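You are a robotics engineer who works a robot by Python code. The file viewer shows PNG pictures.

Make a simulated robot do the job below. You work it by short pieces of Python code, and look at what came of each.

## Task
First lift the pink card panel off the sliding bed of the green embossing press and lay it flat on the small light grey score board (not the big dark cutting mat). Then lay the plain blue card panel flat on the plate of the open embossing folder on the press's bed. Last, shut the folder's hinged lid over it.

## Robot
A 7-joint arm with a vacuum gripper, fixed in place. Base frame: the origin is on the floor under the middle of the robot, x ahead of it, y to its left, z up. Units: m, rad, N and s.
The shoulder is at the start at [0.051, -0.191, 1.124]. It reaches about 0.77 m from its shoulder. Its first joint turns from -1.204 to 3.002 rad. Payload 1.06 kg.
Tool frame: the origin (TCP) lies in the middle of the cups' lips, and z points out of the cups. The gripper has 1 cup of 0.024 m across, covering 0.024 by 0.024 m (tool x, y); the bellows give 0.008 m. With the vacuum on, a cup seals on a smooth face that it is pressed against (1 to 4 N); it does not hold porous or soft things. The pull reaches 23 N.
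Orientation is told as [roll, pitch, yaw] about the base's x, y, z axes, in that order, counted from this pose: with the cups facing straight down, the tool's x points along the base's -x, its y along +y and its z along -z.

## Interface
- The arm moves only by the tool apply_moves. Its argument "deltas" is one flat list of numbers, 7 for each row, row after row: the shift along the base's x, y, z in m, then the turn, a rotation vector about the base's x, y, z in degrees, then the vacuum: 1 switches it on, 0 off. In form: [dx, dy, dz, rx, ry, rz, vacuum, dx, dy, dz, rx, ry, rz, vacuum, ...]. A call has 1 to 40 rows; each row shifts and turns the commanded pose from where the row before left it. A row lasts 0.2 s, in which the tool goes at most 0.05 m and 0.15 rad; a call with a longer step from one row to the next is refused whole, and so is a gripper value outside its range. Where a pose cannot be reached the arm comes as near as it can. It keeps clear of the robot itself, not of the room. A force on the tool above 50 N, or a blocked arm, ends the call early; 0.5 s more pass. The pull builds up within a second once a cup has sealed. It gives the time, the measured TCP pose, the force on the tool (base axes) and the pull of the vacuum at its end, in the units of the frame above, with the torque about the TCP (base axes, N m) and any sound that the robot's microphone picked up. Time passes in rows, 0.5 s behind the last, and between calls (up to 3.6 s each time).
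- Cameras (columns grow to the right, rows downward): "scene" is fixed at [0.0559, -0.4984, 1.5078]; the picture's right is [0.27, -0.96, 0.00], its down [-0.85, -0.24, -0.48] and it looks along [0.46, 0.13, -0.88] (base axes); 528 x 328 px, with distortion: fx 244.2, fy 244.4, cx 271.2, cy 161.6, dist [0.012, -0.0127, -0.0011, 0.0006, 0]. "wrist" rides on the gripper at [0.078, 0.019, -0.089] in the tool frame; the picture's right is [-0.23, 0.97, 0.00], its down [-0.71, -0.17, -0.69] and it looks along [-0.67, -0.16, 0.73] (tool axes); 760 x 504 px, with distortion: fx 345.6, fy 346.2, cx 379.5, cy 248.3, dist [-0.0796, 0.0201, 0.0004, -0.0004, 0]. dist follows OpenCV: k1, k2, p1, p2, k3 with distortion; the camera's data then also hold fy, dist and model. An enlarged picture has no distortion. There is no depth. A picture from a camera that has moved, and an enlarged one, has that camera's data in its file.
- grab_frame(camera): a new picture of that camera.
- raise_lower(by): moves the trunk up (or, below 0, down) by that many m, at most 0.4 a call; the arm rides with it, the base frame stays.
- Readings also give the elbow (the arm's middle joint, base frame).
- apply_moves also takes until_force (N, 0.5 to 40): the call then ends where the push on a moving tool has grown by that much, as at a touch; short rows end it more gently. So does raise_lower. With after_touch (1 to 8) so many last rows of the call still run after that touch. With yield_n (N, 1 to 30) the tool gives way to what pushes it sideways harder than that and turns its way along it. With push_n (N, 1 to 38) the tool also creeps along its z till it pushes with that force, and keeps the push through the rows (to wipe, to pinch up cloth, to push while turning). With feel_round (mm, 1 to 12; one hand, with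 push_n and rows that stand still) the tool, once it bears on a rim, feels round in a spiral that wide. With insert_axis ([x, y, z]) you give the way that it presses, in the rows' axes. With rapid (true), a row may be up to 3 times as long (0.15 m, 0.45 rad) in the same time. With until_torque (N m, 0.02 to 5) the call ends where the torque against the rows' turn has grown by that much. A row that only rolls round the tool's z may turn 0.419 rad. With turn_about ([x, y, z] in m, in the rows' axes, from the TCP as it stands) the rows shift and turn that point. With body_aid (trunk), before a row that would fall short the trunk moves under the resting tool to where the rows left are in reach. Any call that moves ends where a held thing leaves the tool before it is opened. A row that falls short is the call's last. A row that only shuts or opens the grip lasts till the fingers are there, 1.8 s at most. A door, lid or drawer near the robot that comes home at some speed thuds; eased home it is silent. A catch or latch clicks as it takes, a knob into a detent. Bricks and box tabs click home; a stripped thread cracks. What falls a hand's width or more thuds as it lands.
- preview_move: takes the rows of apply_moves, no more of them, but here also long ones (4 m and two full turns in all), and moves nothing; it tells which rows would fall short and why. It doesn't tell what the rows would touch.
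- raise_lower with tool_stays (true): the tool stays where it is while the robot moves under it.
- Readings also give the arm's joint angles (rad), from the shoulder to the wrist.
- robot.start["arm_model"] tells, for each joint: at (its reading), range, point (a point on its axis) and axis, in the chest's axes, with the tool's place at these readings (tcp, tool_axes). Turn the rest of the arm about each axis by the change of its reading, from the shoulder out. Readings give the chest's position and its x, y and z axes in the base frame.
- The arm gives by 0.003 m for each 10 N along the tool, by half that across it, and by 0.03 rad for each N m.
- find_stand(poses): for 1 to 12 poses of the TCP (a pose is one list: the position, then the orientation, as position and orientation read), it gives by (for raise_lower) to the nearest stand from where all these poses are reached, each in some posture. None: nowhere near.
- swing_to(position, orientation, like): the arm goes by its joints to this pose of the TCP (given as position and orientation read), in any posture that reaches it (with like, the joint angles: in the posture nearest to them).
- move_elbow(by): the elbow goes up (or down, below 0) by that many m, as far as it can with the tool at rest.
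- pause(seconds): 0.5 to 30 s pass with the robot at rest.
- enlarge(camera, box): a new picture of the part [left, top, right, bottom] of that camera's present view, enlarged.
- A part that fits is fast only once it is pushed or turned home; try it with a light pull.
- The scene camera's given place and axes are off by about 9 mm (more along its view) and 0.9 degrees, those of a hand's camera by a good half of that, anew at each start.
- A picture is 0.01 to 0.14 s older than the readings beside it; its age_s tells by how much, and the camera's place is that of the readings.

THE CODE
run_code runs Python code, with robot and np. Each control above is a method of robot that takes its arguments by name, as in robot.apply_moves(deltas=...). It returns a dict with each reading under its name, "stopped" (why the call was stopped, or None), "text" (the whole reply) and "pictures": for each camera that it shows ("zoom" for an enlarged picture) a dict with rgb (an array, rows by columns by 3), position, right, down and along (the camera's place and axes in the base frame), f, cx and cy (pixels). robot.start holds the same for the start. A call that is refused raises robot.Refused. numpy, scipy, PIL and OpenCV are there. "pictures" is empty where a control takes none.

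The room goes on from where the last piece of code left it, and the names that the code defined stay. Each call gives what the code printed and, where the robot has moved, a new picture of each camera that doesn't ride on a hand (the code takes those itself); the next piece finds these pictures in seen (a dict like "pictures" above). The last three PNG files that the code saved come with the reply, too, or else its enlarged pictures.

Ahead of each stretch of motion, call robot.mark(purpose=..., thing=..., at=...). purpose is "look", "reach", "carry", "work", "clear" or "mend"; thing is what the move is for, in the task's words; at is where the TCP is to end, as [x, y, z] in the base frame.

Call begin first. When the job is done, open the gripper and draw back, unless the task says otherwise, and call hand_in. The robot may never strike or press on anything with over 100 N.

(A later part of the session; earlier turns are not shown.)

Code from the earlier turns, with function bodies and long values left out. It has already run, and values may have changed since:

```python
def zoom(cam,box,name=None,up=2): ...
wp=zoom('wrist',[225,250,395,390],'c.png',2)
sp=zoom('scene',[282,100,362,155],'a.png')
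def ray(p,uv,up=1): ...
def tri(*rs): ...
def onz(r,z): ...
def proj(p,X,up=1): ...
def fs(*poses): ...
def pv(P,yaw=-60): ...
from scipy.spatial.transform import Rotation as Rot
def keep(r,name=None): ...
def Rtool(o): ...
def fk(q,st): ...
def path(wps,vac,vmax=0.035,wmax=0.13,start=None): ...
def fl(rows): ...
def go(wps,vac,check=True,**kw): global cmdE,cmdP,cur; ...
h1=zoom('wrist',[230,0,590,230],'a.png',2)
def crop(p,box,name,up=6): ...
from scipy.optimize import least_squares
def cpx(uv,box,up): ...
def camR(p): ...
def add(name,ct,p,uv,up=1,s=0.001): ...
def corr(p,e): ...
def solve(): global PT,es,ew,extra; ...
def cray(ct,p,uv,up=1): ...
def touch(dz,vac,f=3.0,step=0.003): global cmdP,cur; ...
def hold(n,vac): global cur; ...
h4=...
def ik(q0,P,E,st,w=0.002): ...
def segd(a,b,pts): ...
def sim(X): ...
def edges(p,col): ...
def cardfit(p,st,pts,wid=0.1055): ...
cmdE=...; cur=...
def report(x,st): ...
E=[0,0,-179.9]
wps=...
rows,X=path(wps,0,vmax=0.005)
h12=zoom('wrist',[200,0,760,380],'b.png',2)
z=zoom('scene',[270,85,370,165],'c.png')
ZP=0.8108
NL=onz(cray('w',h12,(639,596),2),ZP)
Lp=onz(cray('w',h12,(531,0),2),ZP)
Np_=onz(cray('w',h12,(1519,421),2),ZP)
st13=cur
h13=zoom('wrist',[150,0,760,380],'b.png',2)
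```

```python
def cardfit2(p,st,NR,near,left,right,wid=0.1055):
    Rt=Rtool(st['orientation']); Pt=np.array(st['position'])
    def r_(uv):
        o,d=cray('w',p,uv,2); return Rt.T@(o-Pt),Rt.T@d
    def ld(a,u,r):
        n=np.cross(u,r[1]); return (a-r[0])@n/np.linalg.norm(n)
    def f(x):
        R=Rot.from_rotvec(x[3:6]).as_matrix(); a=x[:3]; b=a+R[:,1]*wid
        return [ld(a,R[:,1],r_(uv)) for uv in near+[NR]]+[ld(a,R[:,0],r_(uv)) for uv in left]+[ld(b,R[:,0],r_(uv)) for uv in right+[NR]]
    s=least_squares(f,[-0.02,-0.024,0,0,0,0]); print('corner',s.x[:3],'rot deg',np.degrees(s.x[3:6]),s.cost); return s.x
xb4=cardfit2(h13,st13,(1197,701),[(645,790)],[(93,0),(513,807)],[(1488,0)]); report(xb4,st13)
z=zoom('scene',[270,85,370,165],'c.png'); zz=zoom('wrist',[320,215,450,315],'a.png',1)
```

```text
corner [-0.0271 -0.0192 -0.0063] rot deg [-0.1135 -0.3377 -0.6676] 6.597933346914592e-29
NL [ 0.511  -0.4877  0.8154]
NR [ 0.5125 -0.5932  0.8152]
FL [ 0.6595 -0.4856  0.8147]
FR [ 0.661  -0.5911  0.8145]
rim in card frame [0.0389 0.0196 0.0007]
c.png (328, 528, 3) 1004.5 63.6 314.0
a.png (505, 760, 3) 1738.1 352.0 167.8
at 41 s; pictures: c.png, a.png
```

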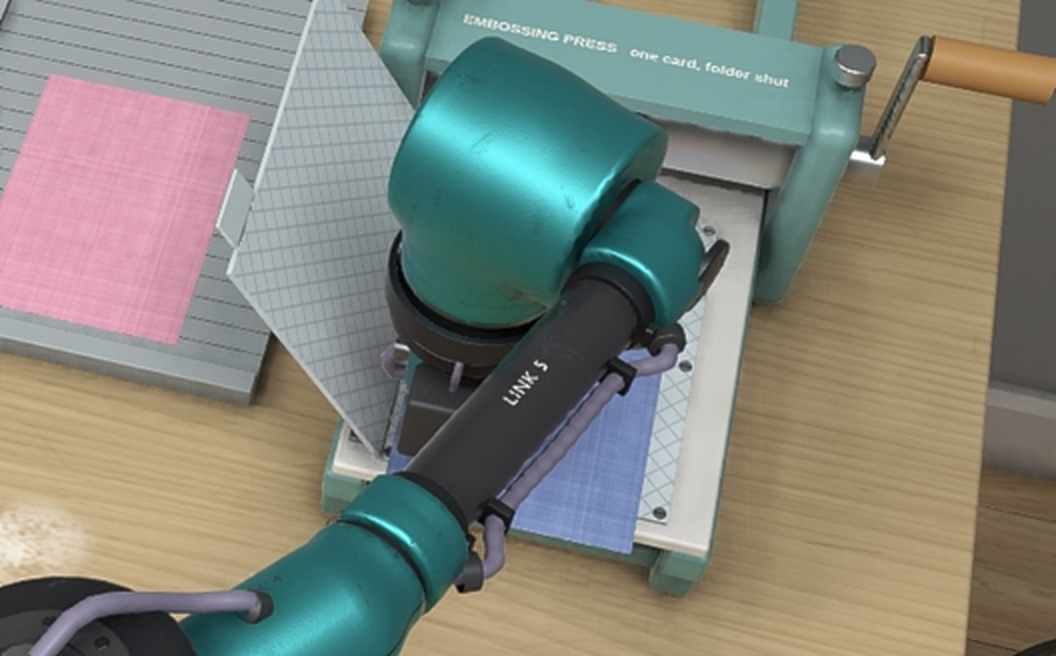

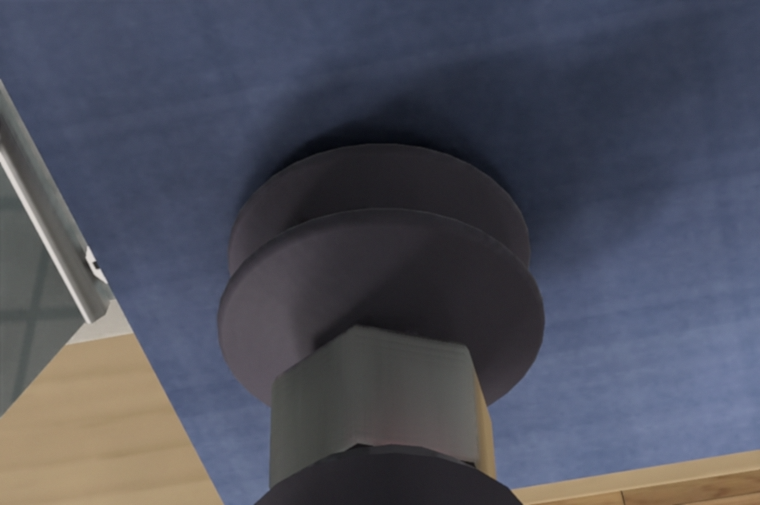

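```python
robot.mark(purpose='mend',thing='plain blue card panel',at=[0.501,-0.462,0.813])
cmdP=np.array([0.5385,-0.5058,0.8085])
cur=robot.apply_moves(deltas=fl([[0,0,0,0,0,0,0]]*2+[[0,0,0.002,0,0,0,0]]*2)); cmdP[2]+=0.004; print(cur['pull'],cur['position'])
wps=[([0.523,-0.4965,0.813],E),([0.5155,-0.486,0.813],E),([0.501,-0.462,0.813],E)]
go(wps,0,vmax=0.005,until_force=4)
st14=cur; w14=keep(cur,'a.png'); h14=zoom('wrist',[200,0,760,380],'b.png',2); z=zoom('scene',[270,85,370,165],'c.png')
```

```text
0.0 [0.538, -0.5061, 0.8122]
t: 45.4
position: [0.5016, -0.4625, 0.8129]
orientation: [-0.004, 0.001, -3.139]
force: [-0.2, 0.0, 0.0]
torque: [-0.02, 0.01, -0.01]
pull: 0.1
joint angles: [-0.665, 1.976, 1.175, 1.065, -1.407, 1.52, -0.131]
elbow: [0.2222, -0.459, 1.0063]
joints allow a turn about the tool's z of: [3.142, -2.793]
trunk travel left (down, up): [-0.265, 0.228]
chest position: [0.0636, -0.0014, 0.9844]
chest axes: [[0.8205, 0.0, -0.5716], [0.0, 1.0, -0.0001], [0.5716, 0.0, 0.8205]]
b.png (505, 760, 3) 423.3 245.0 330.4
c.png (328, 528, 3) 1004.5 63.6 314.0
at 45 s; pictures: scene, a.png, b.png, c.png
```

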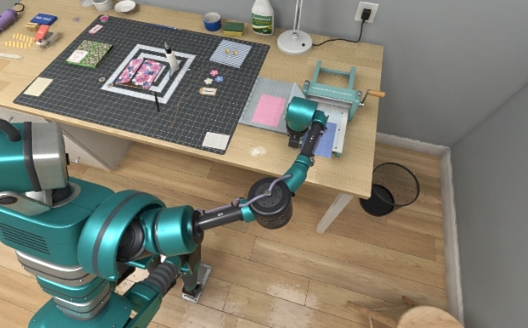

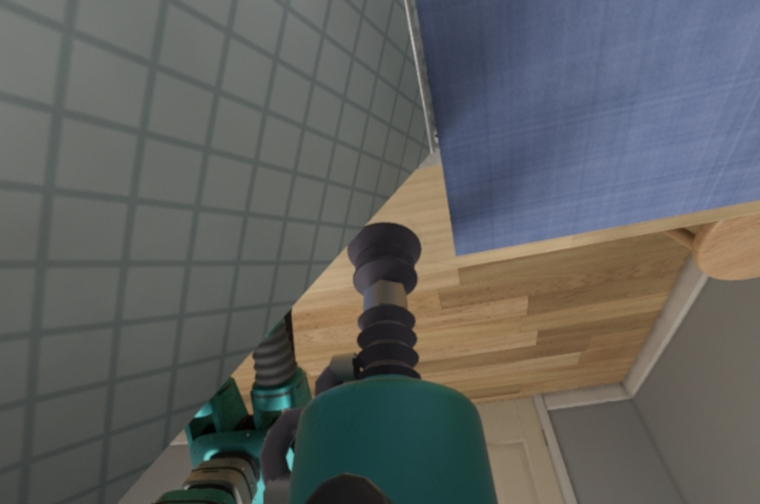

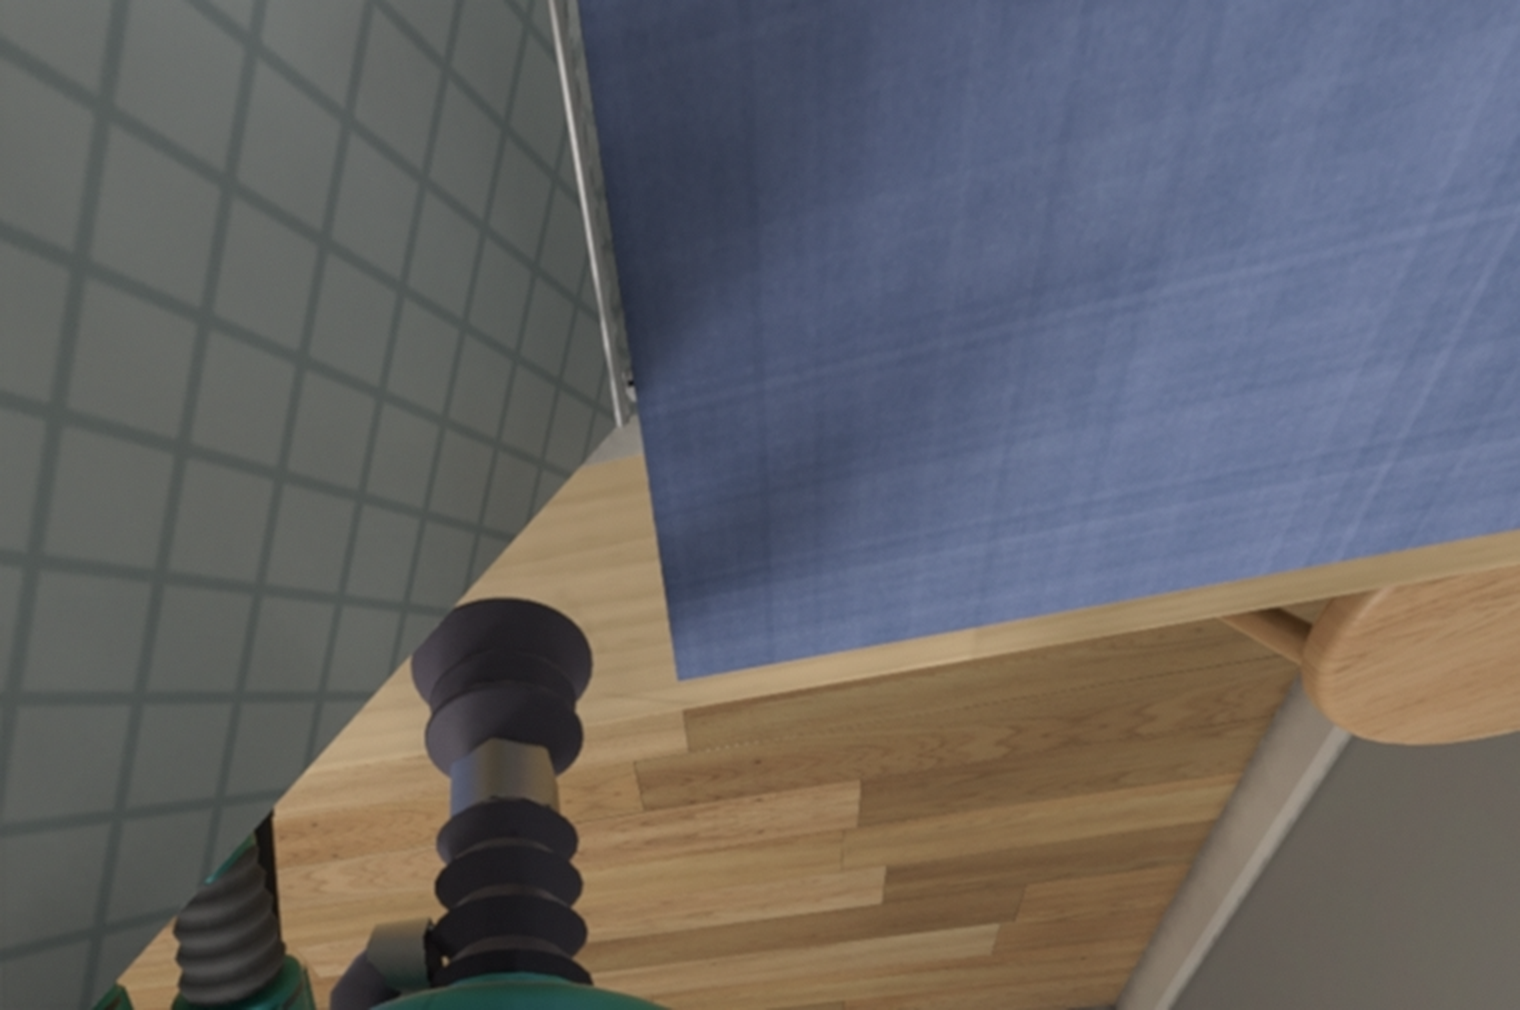

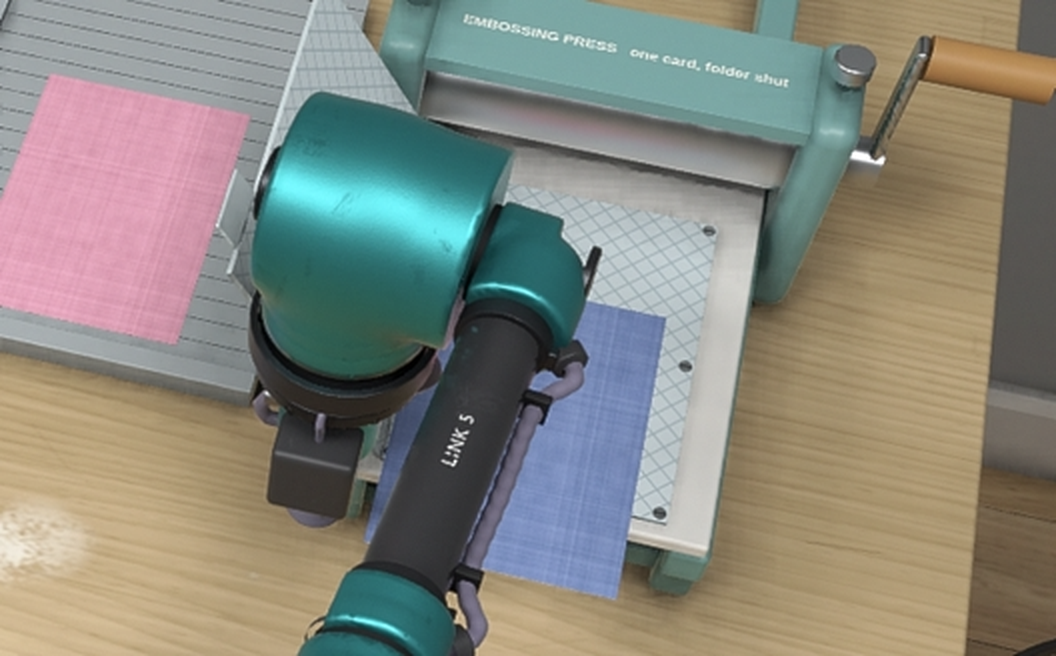

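```python
NL=onz(cray('w',h14,(678,681),2),ZP); Lp=onz(cray('w',h14,(577,0),2),ZP); Np_=onz(cray('w',h14,(1519,529),2),ZP)
print(NL,Lp,Np_,np.degrees(np.arctan2(*(Lp-NL)[1::-1])),np.degrees(np.arctan2(*(Np_-NL)[1::-1])),'hinge end',onz(cray('w',h14,(621,426),2),0.811))
print('scene NR',onz(cray('s',z,(616,600),2),ZP),'FR',onz(cray('s',z,(666,318),2),ZP))
print('bed NR top',*tri(cray('w',h4,(1386,775),2),cray('w',h13,(1453,543),2),cray('w',wp,(257,299),2),cray('s',sp,(765,622),2)))
print('plate NR',onz(cray('s',sp,(706,581),2),0.8104),onz(cray('w',h1,(1373,684),2),0.8104),'FR',onz(cray('s',sp,(781,148),2),0.8104))
print('rail top R',*tri(cray('w',wp,(258,276),2),cray('s',sp,(765,645),2)))
```

```text
[ 0.4907 -0.4848  0.8108] [ 0.5714 -0.4841  0.8108] [ 0.4913 -0.5892  0.8108] 0.47567717408289073 -89.64773404748469 hinge end [ 0.533  -0.4824  0.811 ]
scene NR [ 0.491  -0.5908  0.8108] FR [ 0.6395 -0.5895  0.8108]
bed NR top [ 0.5277 -0.6243  0.8073] [0.0007, 0.0008, 0.0007, 0.0007]
plate NR [ 0.534  -0.6054  0.8104] [ 0.5332 -0.6064  0.8104] FR [ 0.699  -0.6049  0.8104]
rail top R [ 0.5269 -0.6265  0.7981] [0.0014, 0.0014]
at 45 s; pictures: none, as the robot has not moved
```

```python
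robot.mark(purpose='mend',thing='plain blue card panel',at=[0.514,-0.529,0.8085])
go([([0.478,-0.488,0.818],E),([0.470,-0.512,0.813],E),([0.473,-0.5208,0.8085],E)],0,vmax=0.016)
dz=0.8085-cur['position'][2]; print(dz)
if abs(dz)<0.0012:
    go([([0.514,-0.529,0.8085],E)],0,vmax=0.005,until_force=3)
st15=cur; w15=keep(cur,'a.png'); h15=zoom('wrist',[60,0,700,380],'b.png',2); z=zoom('scene',[270,85,370,165],'c.png')
```

```text
t: 47.1
position: [0.4727, -0.5215, 0.8084]
orientation: [-0.006, 0.0, -3.139]
force: [0.1, 0.1, -0.4]
torque: [-0.05, 0.01, 0.01]
pull: 0.1
joint angles: [-0.641, 1.894, 1.136, 0.972, -1.41, 1.524, -0.304]
elbow: [0.1984, -0.4694, 0.9984]
joints allow a turn about the tool's z of: [3.316, -2.618]
trunk travel left (down, up): [-0.265, 0.228]
chest position: [0.0636, -0.0014, 0.9844]
chest axes: [[0.8205, 0.0, -0.5716], [0.0, 1.0, 0.0], [0.5716, 0.0, 0.8205]]
9.999999999998899e-05
t: 49.4
position: [0.5142, -0.5309, 0.8088]
orientation: [-0.006, 0.001, -3.14]
force: [-0.3, 0.1, 0.1]
torque: [-0.03, -0.02, 0.01]
pull: 0.1
joint angles: [-0.731, 2.079, 1.126, 0.66, -1.306, 1.515, -0.436]
elbow: [0.2479, -0.4426, 1.0009]
joints allow a turn about the tool's z of: [3.316, -2.443]
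trunk travel left (down, up): [-0.265, 0.228]
chest position: [0.0637, -0.0014, 0.9844]
chest axes: [[0.8205, 0.0, -0.5716], [0.0, 1.0, 0.0], [0.5716, 0.0, 0.8205]]
b.png (505, 760, 3) 379.0 378.6 305.9
c.png (328, 528, 3) 1004.5 63.6 314.0
at 49 s; pictures: scene, a.png, b.png, c.png
```

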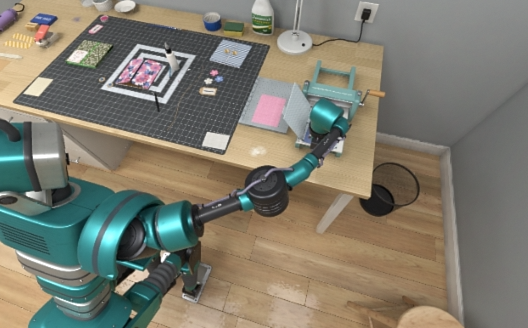

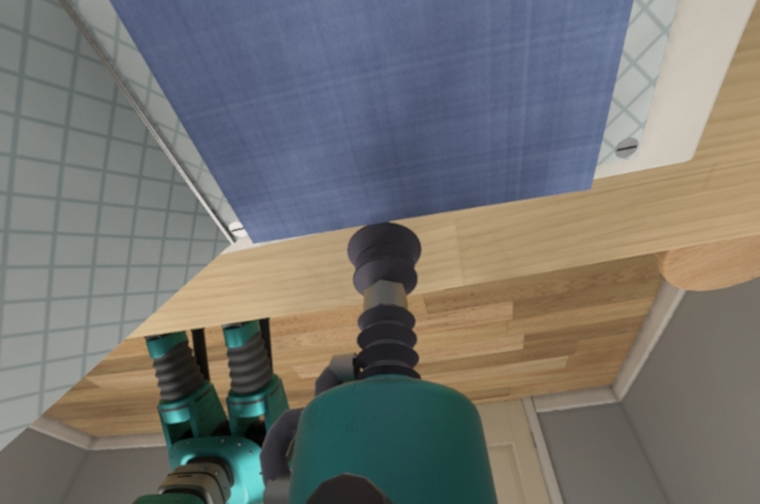

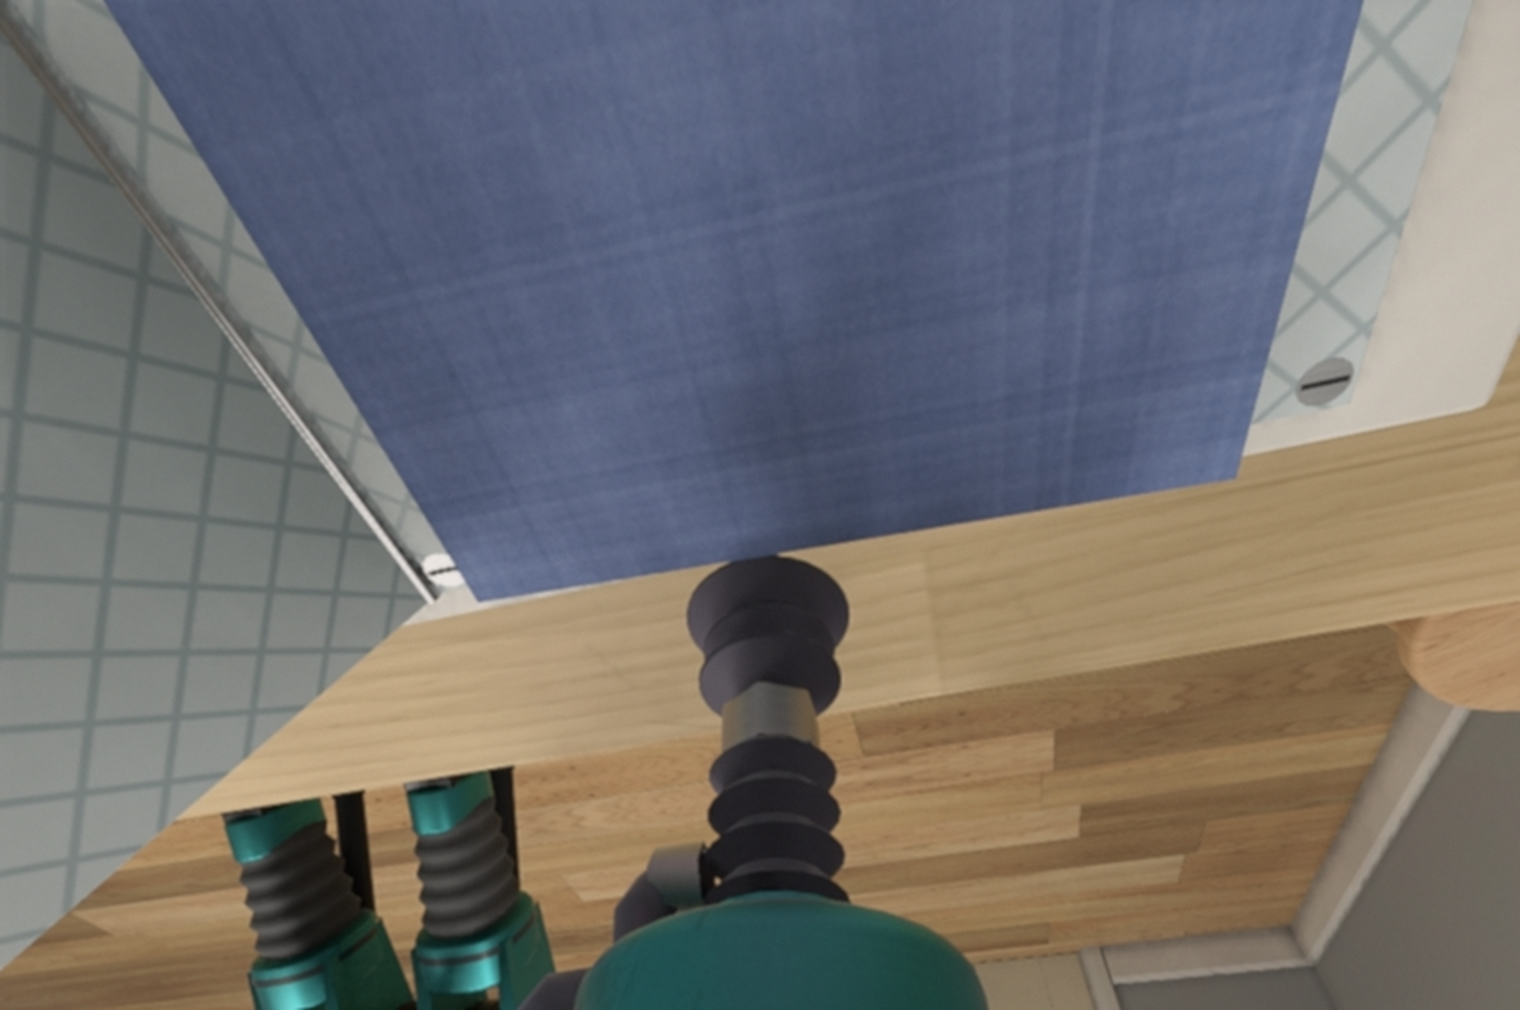

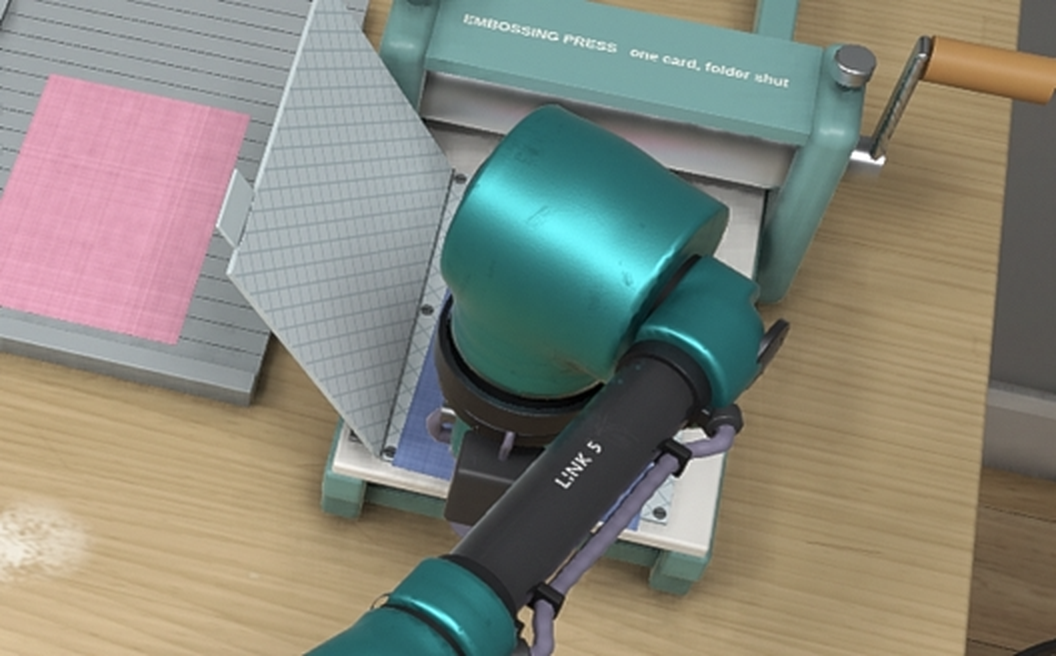

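```python
def flat(p,NLp,NRp,Lp,Rp):
    a,b,c,d=[onz(cray('w',p,uv,2),ZP) for uv in (NLp,NRp,Lp,Rp)]
    angs=[np.arctan2(*(c-a)[1::-1]),np.arctan2(*(d-b)[1::-1]),np.arctan2(*(b-a)[1::-1])+np.pi/2]
    an=np.mean(angs); C=(a+b)/2+0.07425*np.array([np.cos(an),np.sin(an),0])
    print('NL',a,'NR',b,'width',np.linalg.norm(a-b),'angles',np.degrees(angs),'centre',C); return C,an
C,an=flat(h15,(479,602),(1236,478),(105,0),(1363,0))
print('screws',onz(cray('w',h15,(446,569),2),ZP),onz(cray('w',h15,(1326,382),2),ZP),PT['sNL'],PT['sNR'])
Ct=np.mean([PT[k] for k in ('sNL','sNR','sFL','sFR')],axis=0); print(Ct)
```

```text
NL [ 0.5305 -0.4888  0.8108] NR [ 0.5262 -0.5938  0.8108] width 0.10506434489624995 angles [-2.5293 -2.0383 -2.3464] centre [ 0.6026 -0.5443  0.8108]
screws [ 0.5375 -0.4874  0.8108] [ 0.538  -0.6017  0.8108] [ 0.5366 -0.4872  0.8108] [ 0.5374 -0.6023  0.8108]
[ 0.6154 -0.5443  0.8108]
at 49 s; pictures: none, as the robot has not moved
```

```python
robot.mark(purpose='mend',thing='plain blue card panel',at=[0.547,-0.510,0.8097])
go([([0.5135,-0.528,0.816],E),([0.530,-0.516,0.820],E),([0.547,-0.5095,0.814],E)],0,vmax=0.012)
touch(0.0047,0,2.0,step=0.001); cmdP[2]=0.8093 if not cur['stopped'] else cmdP[2]
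st16=cur; w16=keep(cur,'a.png'); h16=zoom('wrist',[150,0,760,380],'b.png',2)
```

```text
t: 50.9
position: [0.547, -0.5095, 0.8151]
orientation: [-0.006, 0.001, -3.139]
force: [-0.3, 0.0, -0.2]
torque: [-0.01, 0.02, -0.04]
pull: 0.1
joint angles: [-0.778, 2.225, 1.121, 0.483, -1.246, 1.532, -0.464]
elbow: [0.2816, -0.4158, 0.9962]
joints allow a turn about the tool's z of: [3.491, -2.443]
trunk travel left (down, up): [-0.265, 0.228]
chest position: [0.0636, -0.0014, 0.9844]
chest axes: [[0.8206, 0.0, -0.5716], [0.0, 1.0, 0.0], [0.5716, 0.0, 0.8206]]
t: 52.2
position: [0.5474, -0.5116, 0.8101]
orientation: [-0.006, 0.001, -3.139]
force: [0.1, -0.6, -0.4]
torque: [-0.01, 0.01, -0.03]
pull: 0.1
joint angles: [-0.787, 2.225, 1.121, 0.482, -1.241, 1.525, -0.468]
elbow: [0.2855, -0.4153, 0.9977]
joints allow a turn about the tool's z of: [3.491, -2.443]
trunk travel left (down, up): [-0.265, 0.228]
chest position: [0.0636, -0.0014, 0.9844]
chest axes: [[0.8205, 0.0, -0.5716], [0.0, 1.0, 0.0], [0.5716, 0.0, 0.8205]]
stopped: None
b.png (505, 760, 3) 398.8 282.3 321.9
at 52 s; pictures: scene, a.png, b.png
```

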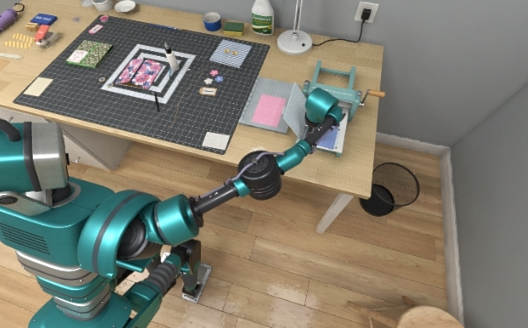

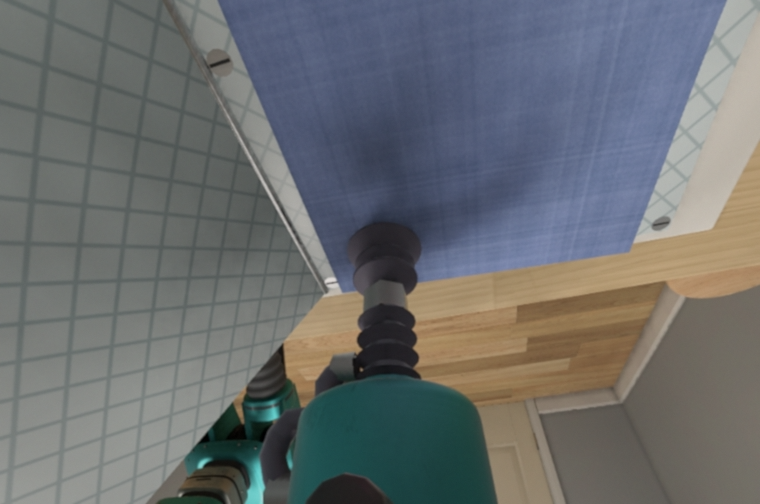

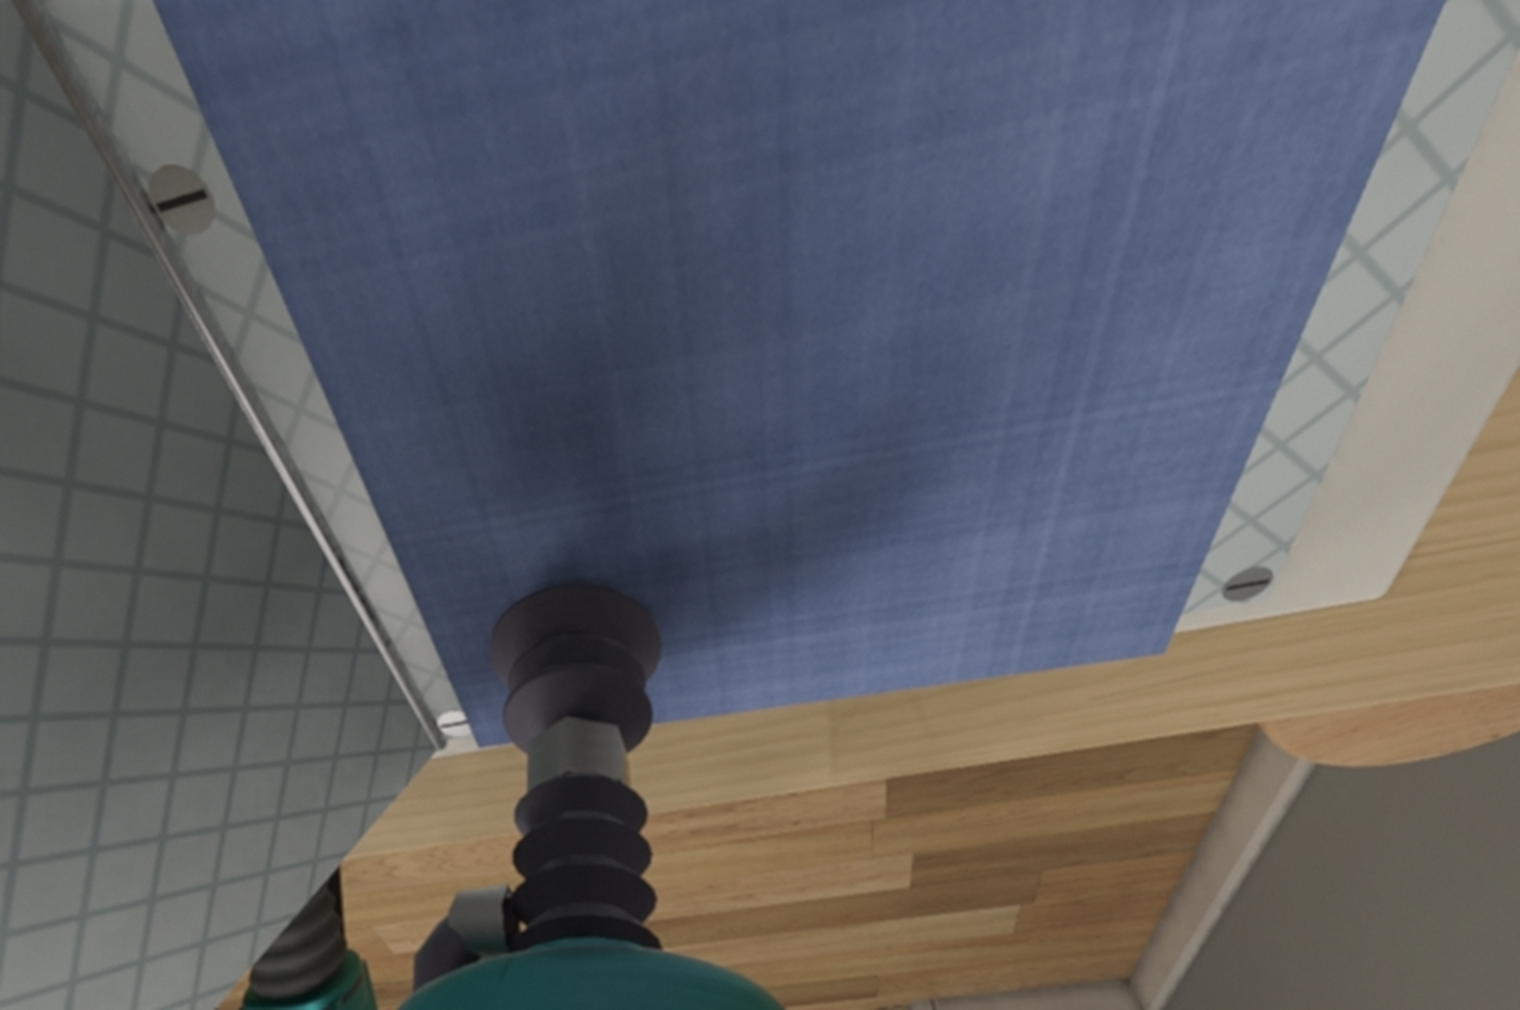

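```python
C,an=flat(h16,(479,747),(1167,652),(155,0),(1446,0))
s1,s2=onz(cray('w',h16,(456,724),2),ZP),onz(cray('w',h16,(1248,584),2),ZP); off=(s1+s2-PT['sNL']-PT['sNR'])/2; print(off)
da=np.radians(0.3)-an; Pn=np.array(cur['position']); tgt=Ct+off+Rot.from_rotvec([0,0,da]).apply(Pn-C); d=tgt-Pn; d[2]=0; print(d,np.degrees(da))
n=6
rows=[[0,0,-0.0007,0,0,0,0]]+[[d[0]/n,d[1]/n,0,0,0,np.degrees(da)/n,0]]*n
print(robot.preview_move(deltas=fl(rows))['text'])
robot.mark(purpose='mend',thing='plain blue card panel',at=[float(tgt[0]),float(tgt[1]),0.8095])
cur=robot.apply_moves(deltas=fl(rows),until_force=5); print(cur['text'])
cmdP=cmdP+d+[0,0,-0.0007]; cmdE=cmdE+[0,0,np.degrees(da)]
st17=cur; w17=keep(cur,'a.png'); h17=zoom('wrist',[150,0,760,380],'b.png',2); z=zoom('scene',[270,85,370,165],'c.png')
```

```text
NL [ 0.5325 -0.4883  0.8108] NR [ 0.5282 -0.5927  0.8108] width 0.10452625552262222 angles [-2.5592 -1.9341 -2.3766] centre [ 0.6045 -0.5435  0.8108]
[0.0022 0.0014 0.    ]
[ 0.0116 -0.002   0.    ] 2.5899921273107145
every row is in reach
t: 53.9
position: [0.558, -0.5128, 0.8087]
orientation: [-0.005, -0.002, -3.096]
force: [-0.7, -1.3, 0.9]
torque: [0.02, -0.02, 0.0]
pull: 0.0
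joint angles: [-0.84, 2.318, 1.122, 0.298, -1.201, 1.553, -0.595]
elbow: [0.3059, -0.3917, 0.9847]
joints allow a turn about the tool's z of: [3.491, -2.443]
trunk travel left (down, up): [-0.265, 0.228]
chest position: [0.0635, -0.0014, 0.9844]
chest axes: [[0.8206, 0.0, -0.5715], [0.0, 1.0, 0.0], [0.5715, 0.0, 0.8206]]
b.png (505, 760, 3) 398.8 282.3 321.9
c.png (328, 528, 3) 1004.5 63.6 314.0
at 54 s; pictures: scene, a.png, b.png, c.png
```

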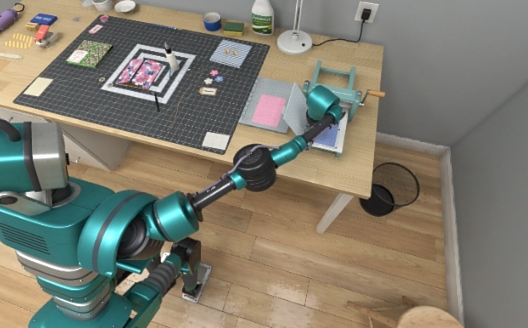

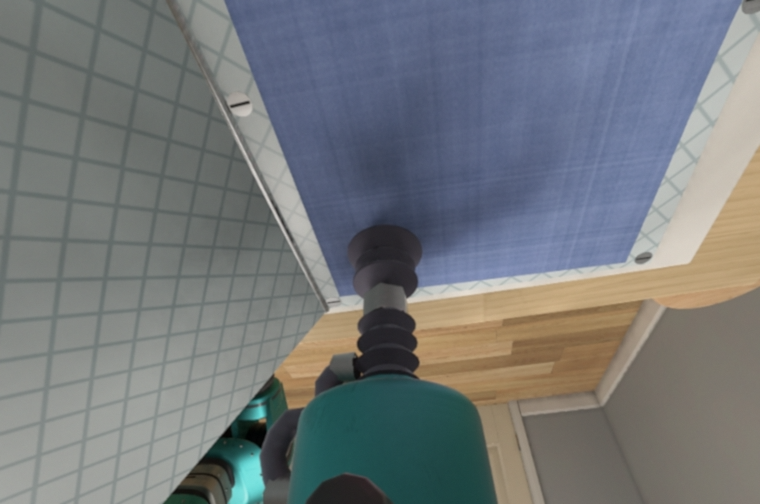

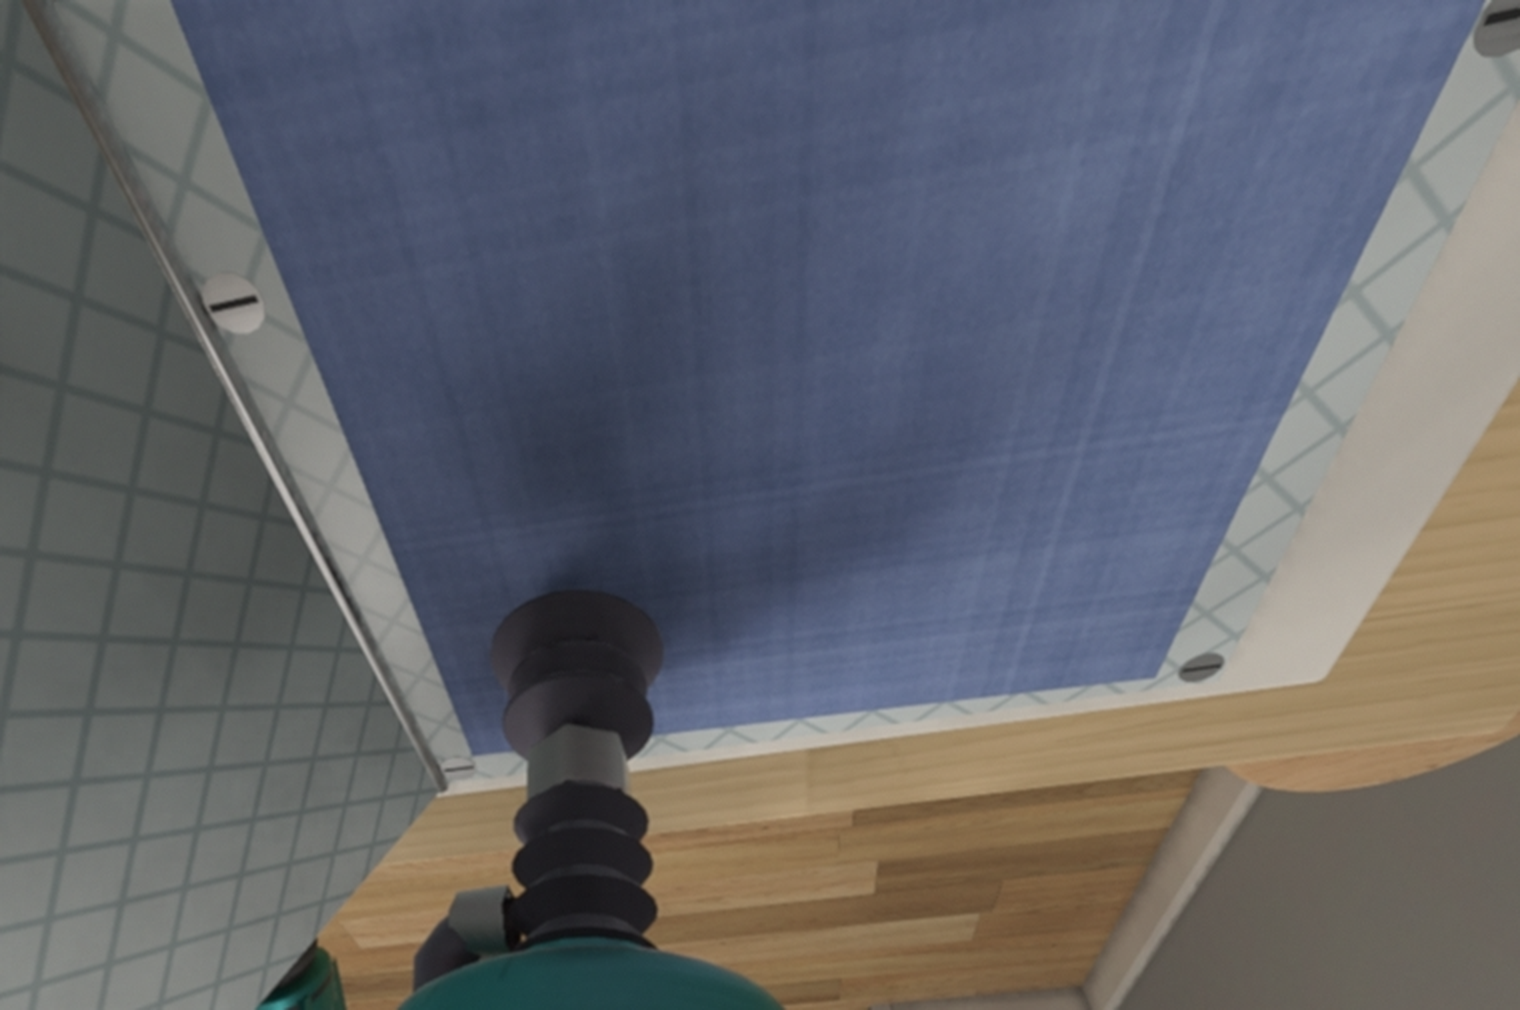

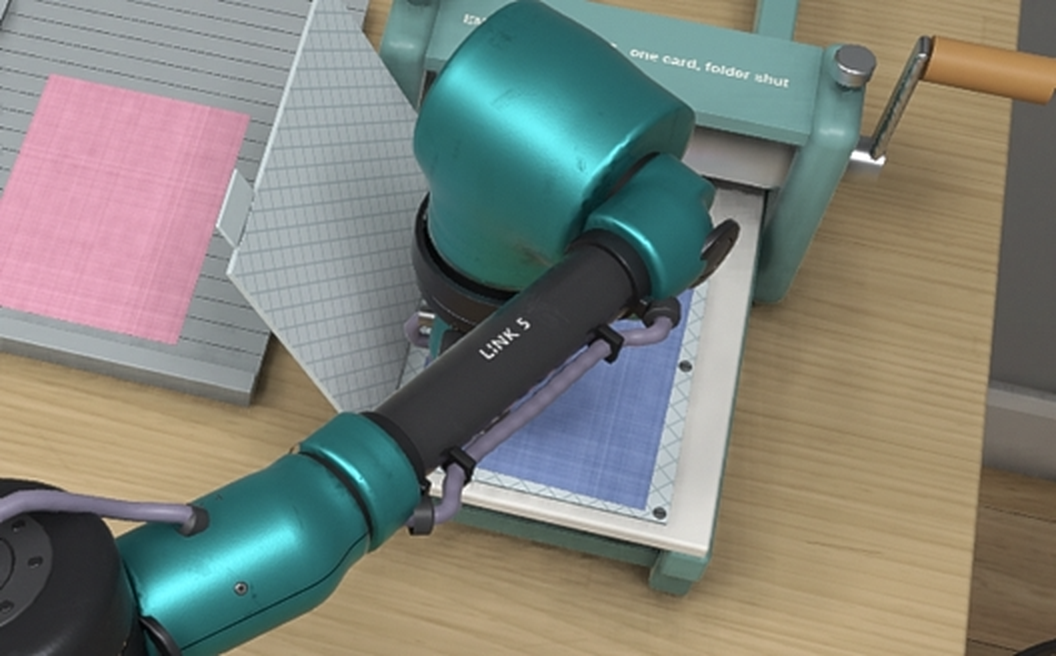

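```python
C,an=flat(h17,(473,756),(1156,677),(172,0),(1486,0))
s1,s2=onz(cray('w',h17,(459,768),2),ZP),onz(cray('w',h17,(1202,667),2),ZP); off=(s1+s2-PT['sNL']-PT['sNR'])/2
print(s1,s2,off,'centre error',C-off-Ct,'plate angle',np.degrees(np.arctan2(*(s2-s1)[1::-1]))+90)
```

```text
NL [ 0.5413 -0.4903  0.8108] NR [ 0.5384 -0.5952  0.8108] width 0.1048946733136518 angles [-1.7851 -1.4246 -1.6002] centre [ 0.6141 -0.5448  0.8108]
[ 0.5387 -0.4872  0.8108] [ 0.5393 -0.6012  0.8108] [0.002  0.0005 0.    ] centre error [-0.0033 -0.0011 -0.    ] plate angle 0.2885716784550425
at 54 s; pictures: none, as the robot has not moved
```

```python
robot.mark(purpose='mend',thing='plain blue card panel',at=[0.5605,-0.5135,0.818])
rows=[[0.0009,-0.0002,0.0001,0,0,0.8,0]]*3+[[0,0,0,0,0,0,0],[0,0,0.003,0,0,0,0],[0,0,0.007,0,0,0,0]]
cur=robot.apply_moves(deltas=fl(rows)); cmdP=cmdP+np.sum(rows,axis=0)[:3]; cmdE=cmdE+[0,0,2.4]; print(cur['text'])
h18=zoom('wrist',[150,0,760,380],'b.png',2); st18=cur
lipvis=h18['rgb'][300:308,285:295].reshape(-1,3).mean(0); print(lipvis)
if lipvis[2]-lipvis[0]<25:
    E=[0,0,-180]
    robot.mark(purpose='reach',thing="folder's hinged lid",at=[0.558,-0.386,0.906])
    go([([0.555,-0.508,0.86],E),([0.549,-0.48,0.915],E),([0.551,-0.43,0.942],E),([0.556,-0.39,0.939],E),([0.558,-0.378,0.92],E),([0.558,-0.385,0.906],E)],0,vmax=0.022)
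    w19=keep(cur,'a.png'); z=zoom('scene',[260,75,370,165],'c.png')
```

```text
t: 55.5
position: [0.5621, -0.5129, 0.8197]
orientation: [-0.004, -0.001, -3.048]
force: [0.4, 0.6, 0.1]
torque: [0.02, 0.02, 0.03]
pull: 0.0
joint angles: [-0.85, 2.375, 1.114, 0.175, -1.182, 1.592, -0.7]
elbow: [0.314, -0.3797, 0.9864]
joints allow a turn about the tool's z of: [3.665, -2.269]
trunk travel left (down, up): [-0.265, 0.228]
chest position: [0.0636, -0.0013, 0.9844]
chest axes: [[0.8205, -0.0001, -0.5716], [0.0, 1.0, -0.0001], [0.5716, 0.0001, 0.8205]]
b.png (505, 760, 3) 398.8 282.3 321.9
[33.8375 32.0375 35.925 ]
t: 58.3
position: [0.5562, -0.385, 0.9063]
orientation: [-0.004, -0.002, 3.142]
force: [-0.9, -0.8, 0.1]
torque: [-0.01, -0.01, 0.01]
pull: 0.2
joint angles: [-0.545, 2.267, 1.168, 0.871, -1.318, 1.686, -0.042]
elbow: [0.2818, -0.4058, 1.0501]
joints allow a turn about the tool's z of: [2.967, -2.967]
trunk travel left (down, up): [-0.265, 0.228]
chest position: [0.0643, 0.0013, 0.9867]
chest axes: [[0.8213, 0.0, -0.5705], [0.0, 1.0, 0.0], [0.5705, 0.0, 0.8213]]
c.png (328, 528, 3) 892.7 104.2 315.6
at 58 s; pictures: scene, b.png, a.png, c.png
```

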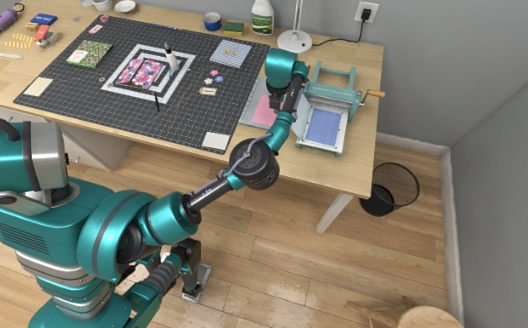

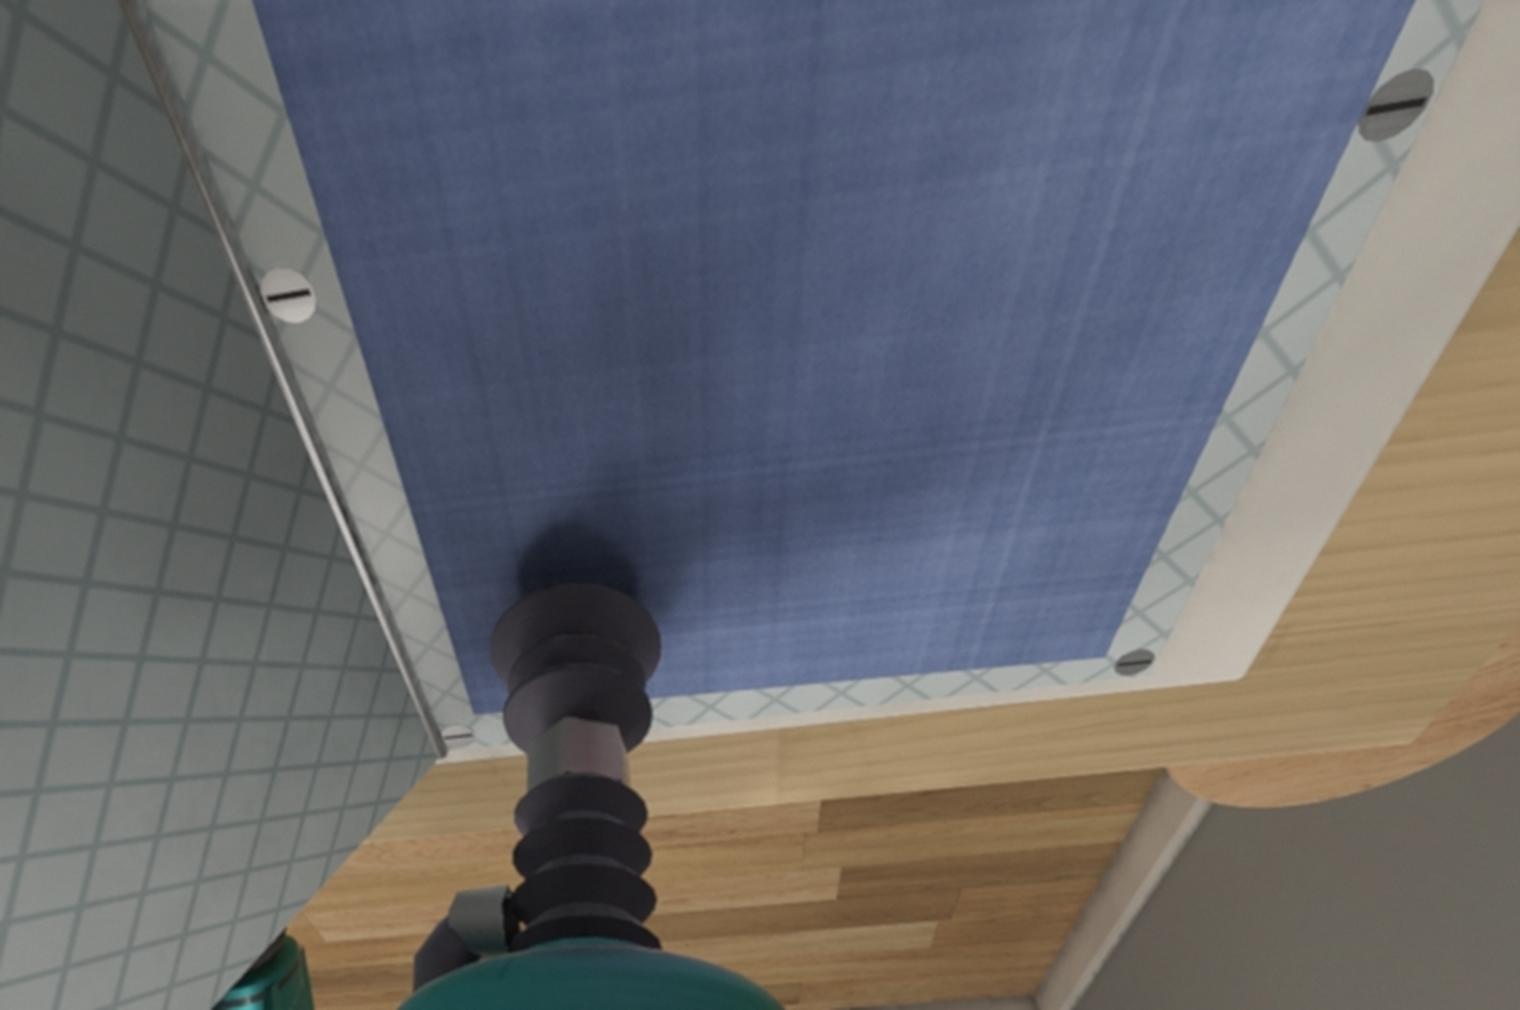

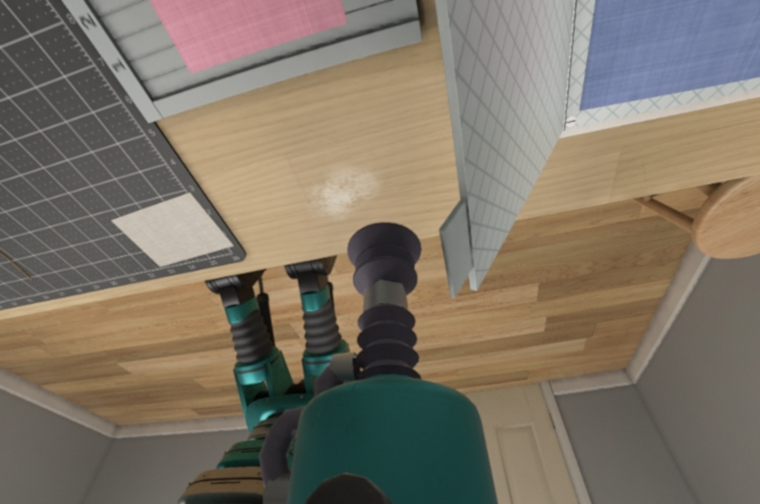

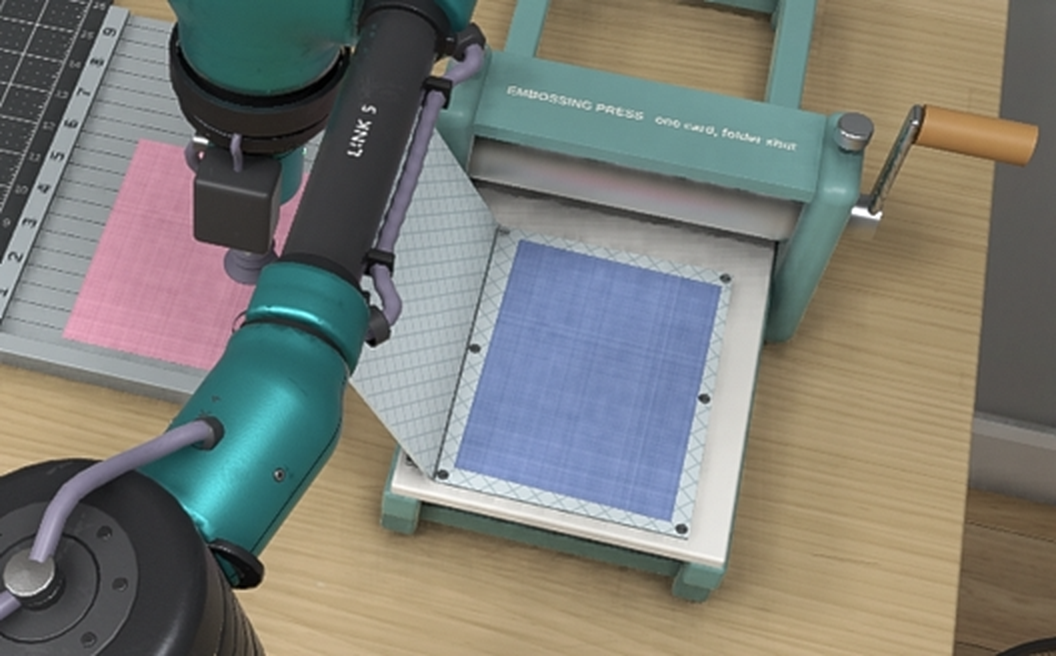

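```python
for k,uv in dict(NL=(455,467),FL=(520,239),FR=(722,285),NR=(672,520)).items(): print(k,onz(cray('s',z,uv,2),ZP))
def arc(th,r,x):
    t=np.radians(th); y=-0.483-r*np.cos(t)+0.003*np.sin(t)+0.012; zz=0.811+r*np.sin(t)+0.003*np.cos(t)-np.interp(th,[80,100],[0,0.005])
    return ([x,y,zz],E)
wps=[arc(125,0.125,0.558),arc(115,0.125,0.557),arc(105,0.125,0.556),arc(95,0.124,0.555),arc(85,0.121,0.553),arc(77,0.118,0.551)]
print(np.array([w[0] for w in wps]))
robot.mark(purpose='work',thing="folder's hinged lid",at=[float(v) for v in wps[-1][0]])
go(wps,0,vmax=0.006,until_force=5)
w20=keep(cur,'a.png'); z=zoom('scene',[260,75,370,165],'c.png')
```

```text
NL [ 0.5429 -0.4917  0.8108]
FL [ 0.6909 -0.495   0.8108]
FR [ 0.689  -0.6     0.8108]
NR [ 0.5413 -0.5967  0.8108]
[[ 0.558  -0.3968  0.9067]
 [ 0.557  -0.4155  0.918 ]
 [ 0.556  -0.4357  0.926 ]
 [ 0.555  -0.4572  0.9305]
 [ 0.553  -0.4786  0.9306]
 [ 0.551  -0.4946  0.9267]]
t: 63.5
position: [0.5495, -0.4952, 0.9264]
orientation: [-0.004, -0.002, 3.142]
force: [-0.2, -0.8, -0.5]
torque: [0.01, -0.01, 0.02]
pull: 0.2
joint angles: [-0.576, 2.349, 1.08, 0.311, -1.288, 1.766, -0.52]
elbow: [0.2985, -0.3869, 1.0496]
joints allow a turn about the tool's z of: [3.491, -2.443]
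trunk travel left (down, up): [-0.265, 0.228]
chest position: [0.0643, 0.0012, 0.9867]
chest axes: [[0.8213, 0.0, -0.5705], [0.0, 1.0, 0.0001], [0.5705, 0.0, 0.8213]]
c.png (328, 528, 3) 892.7 104.2 315.6
at 64 s; pictures: scene, a.png, c.png
```

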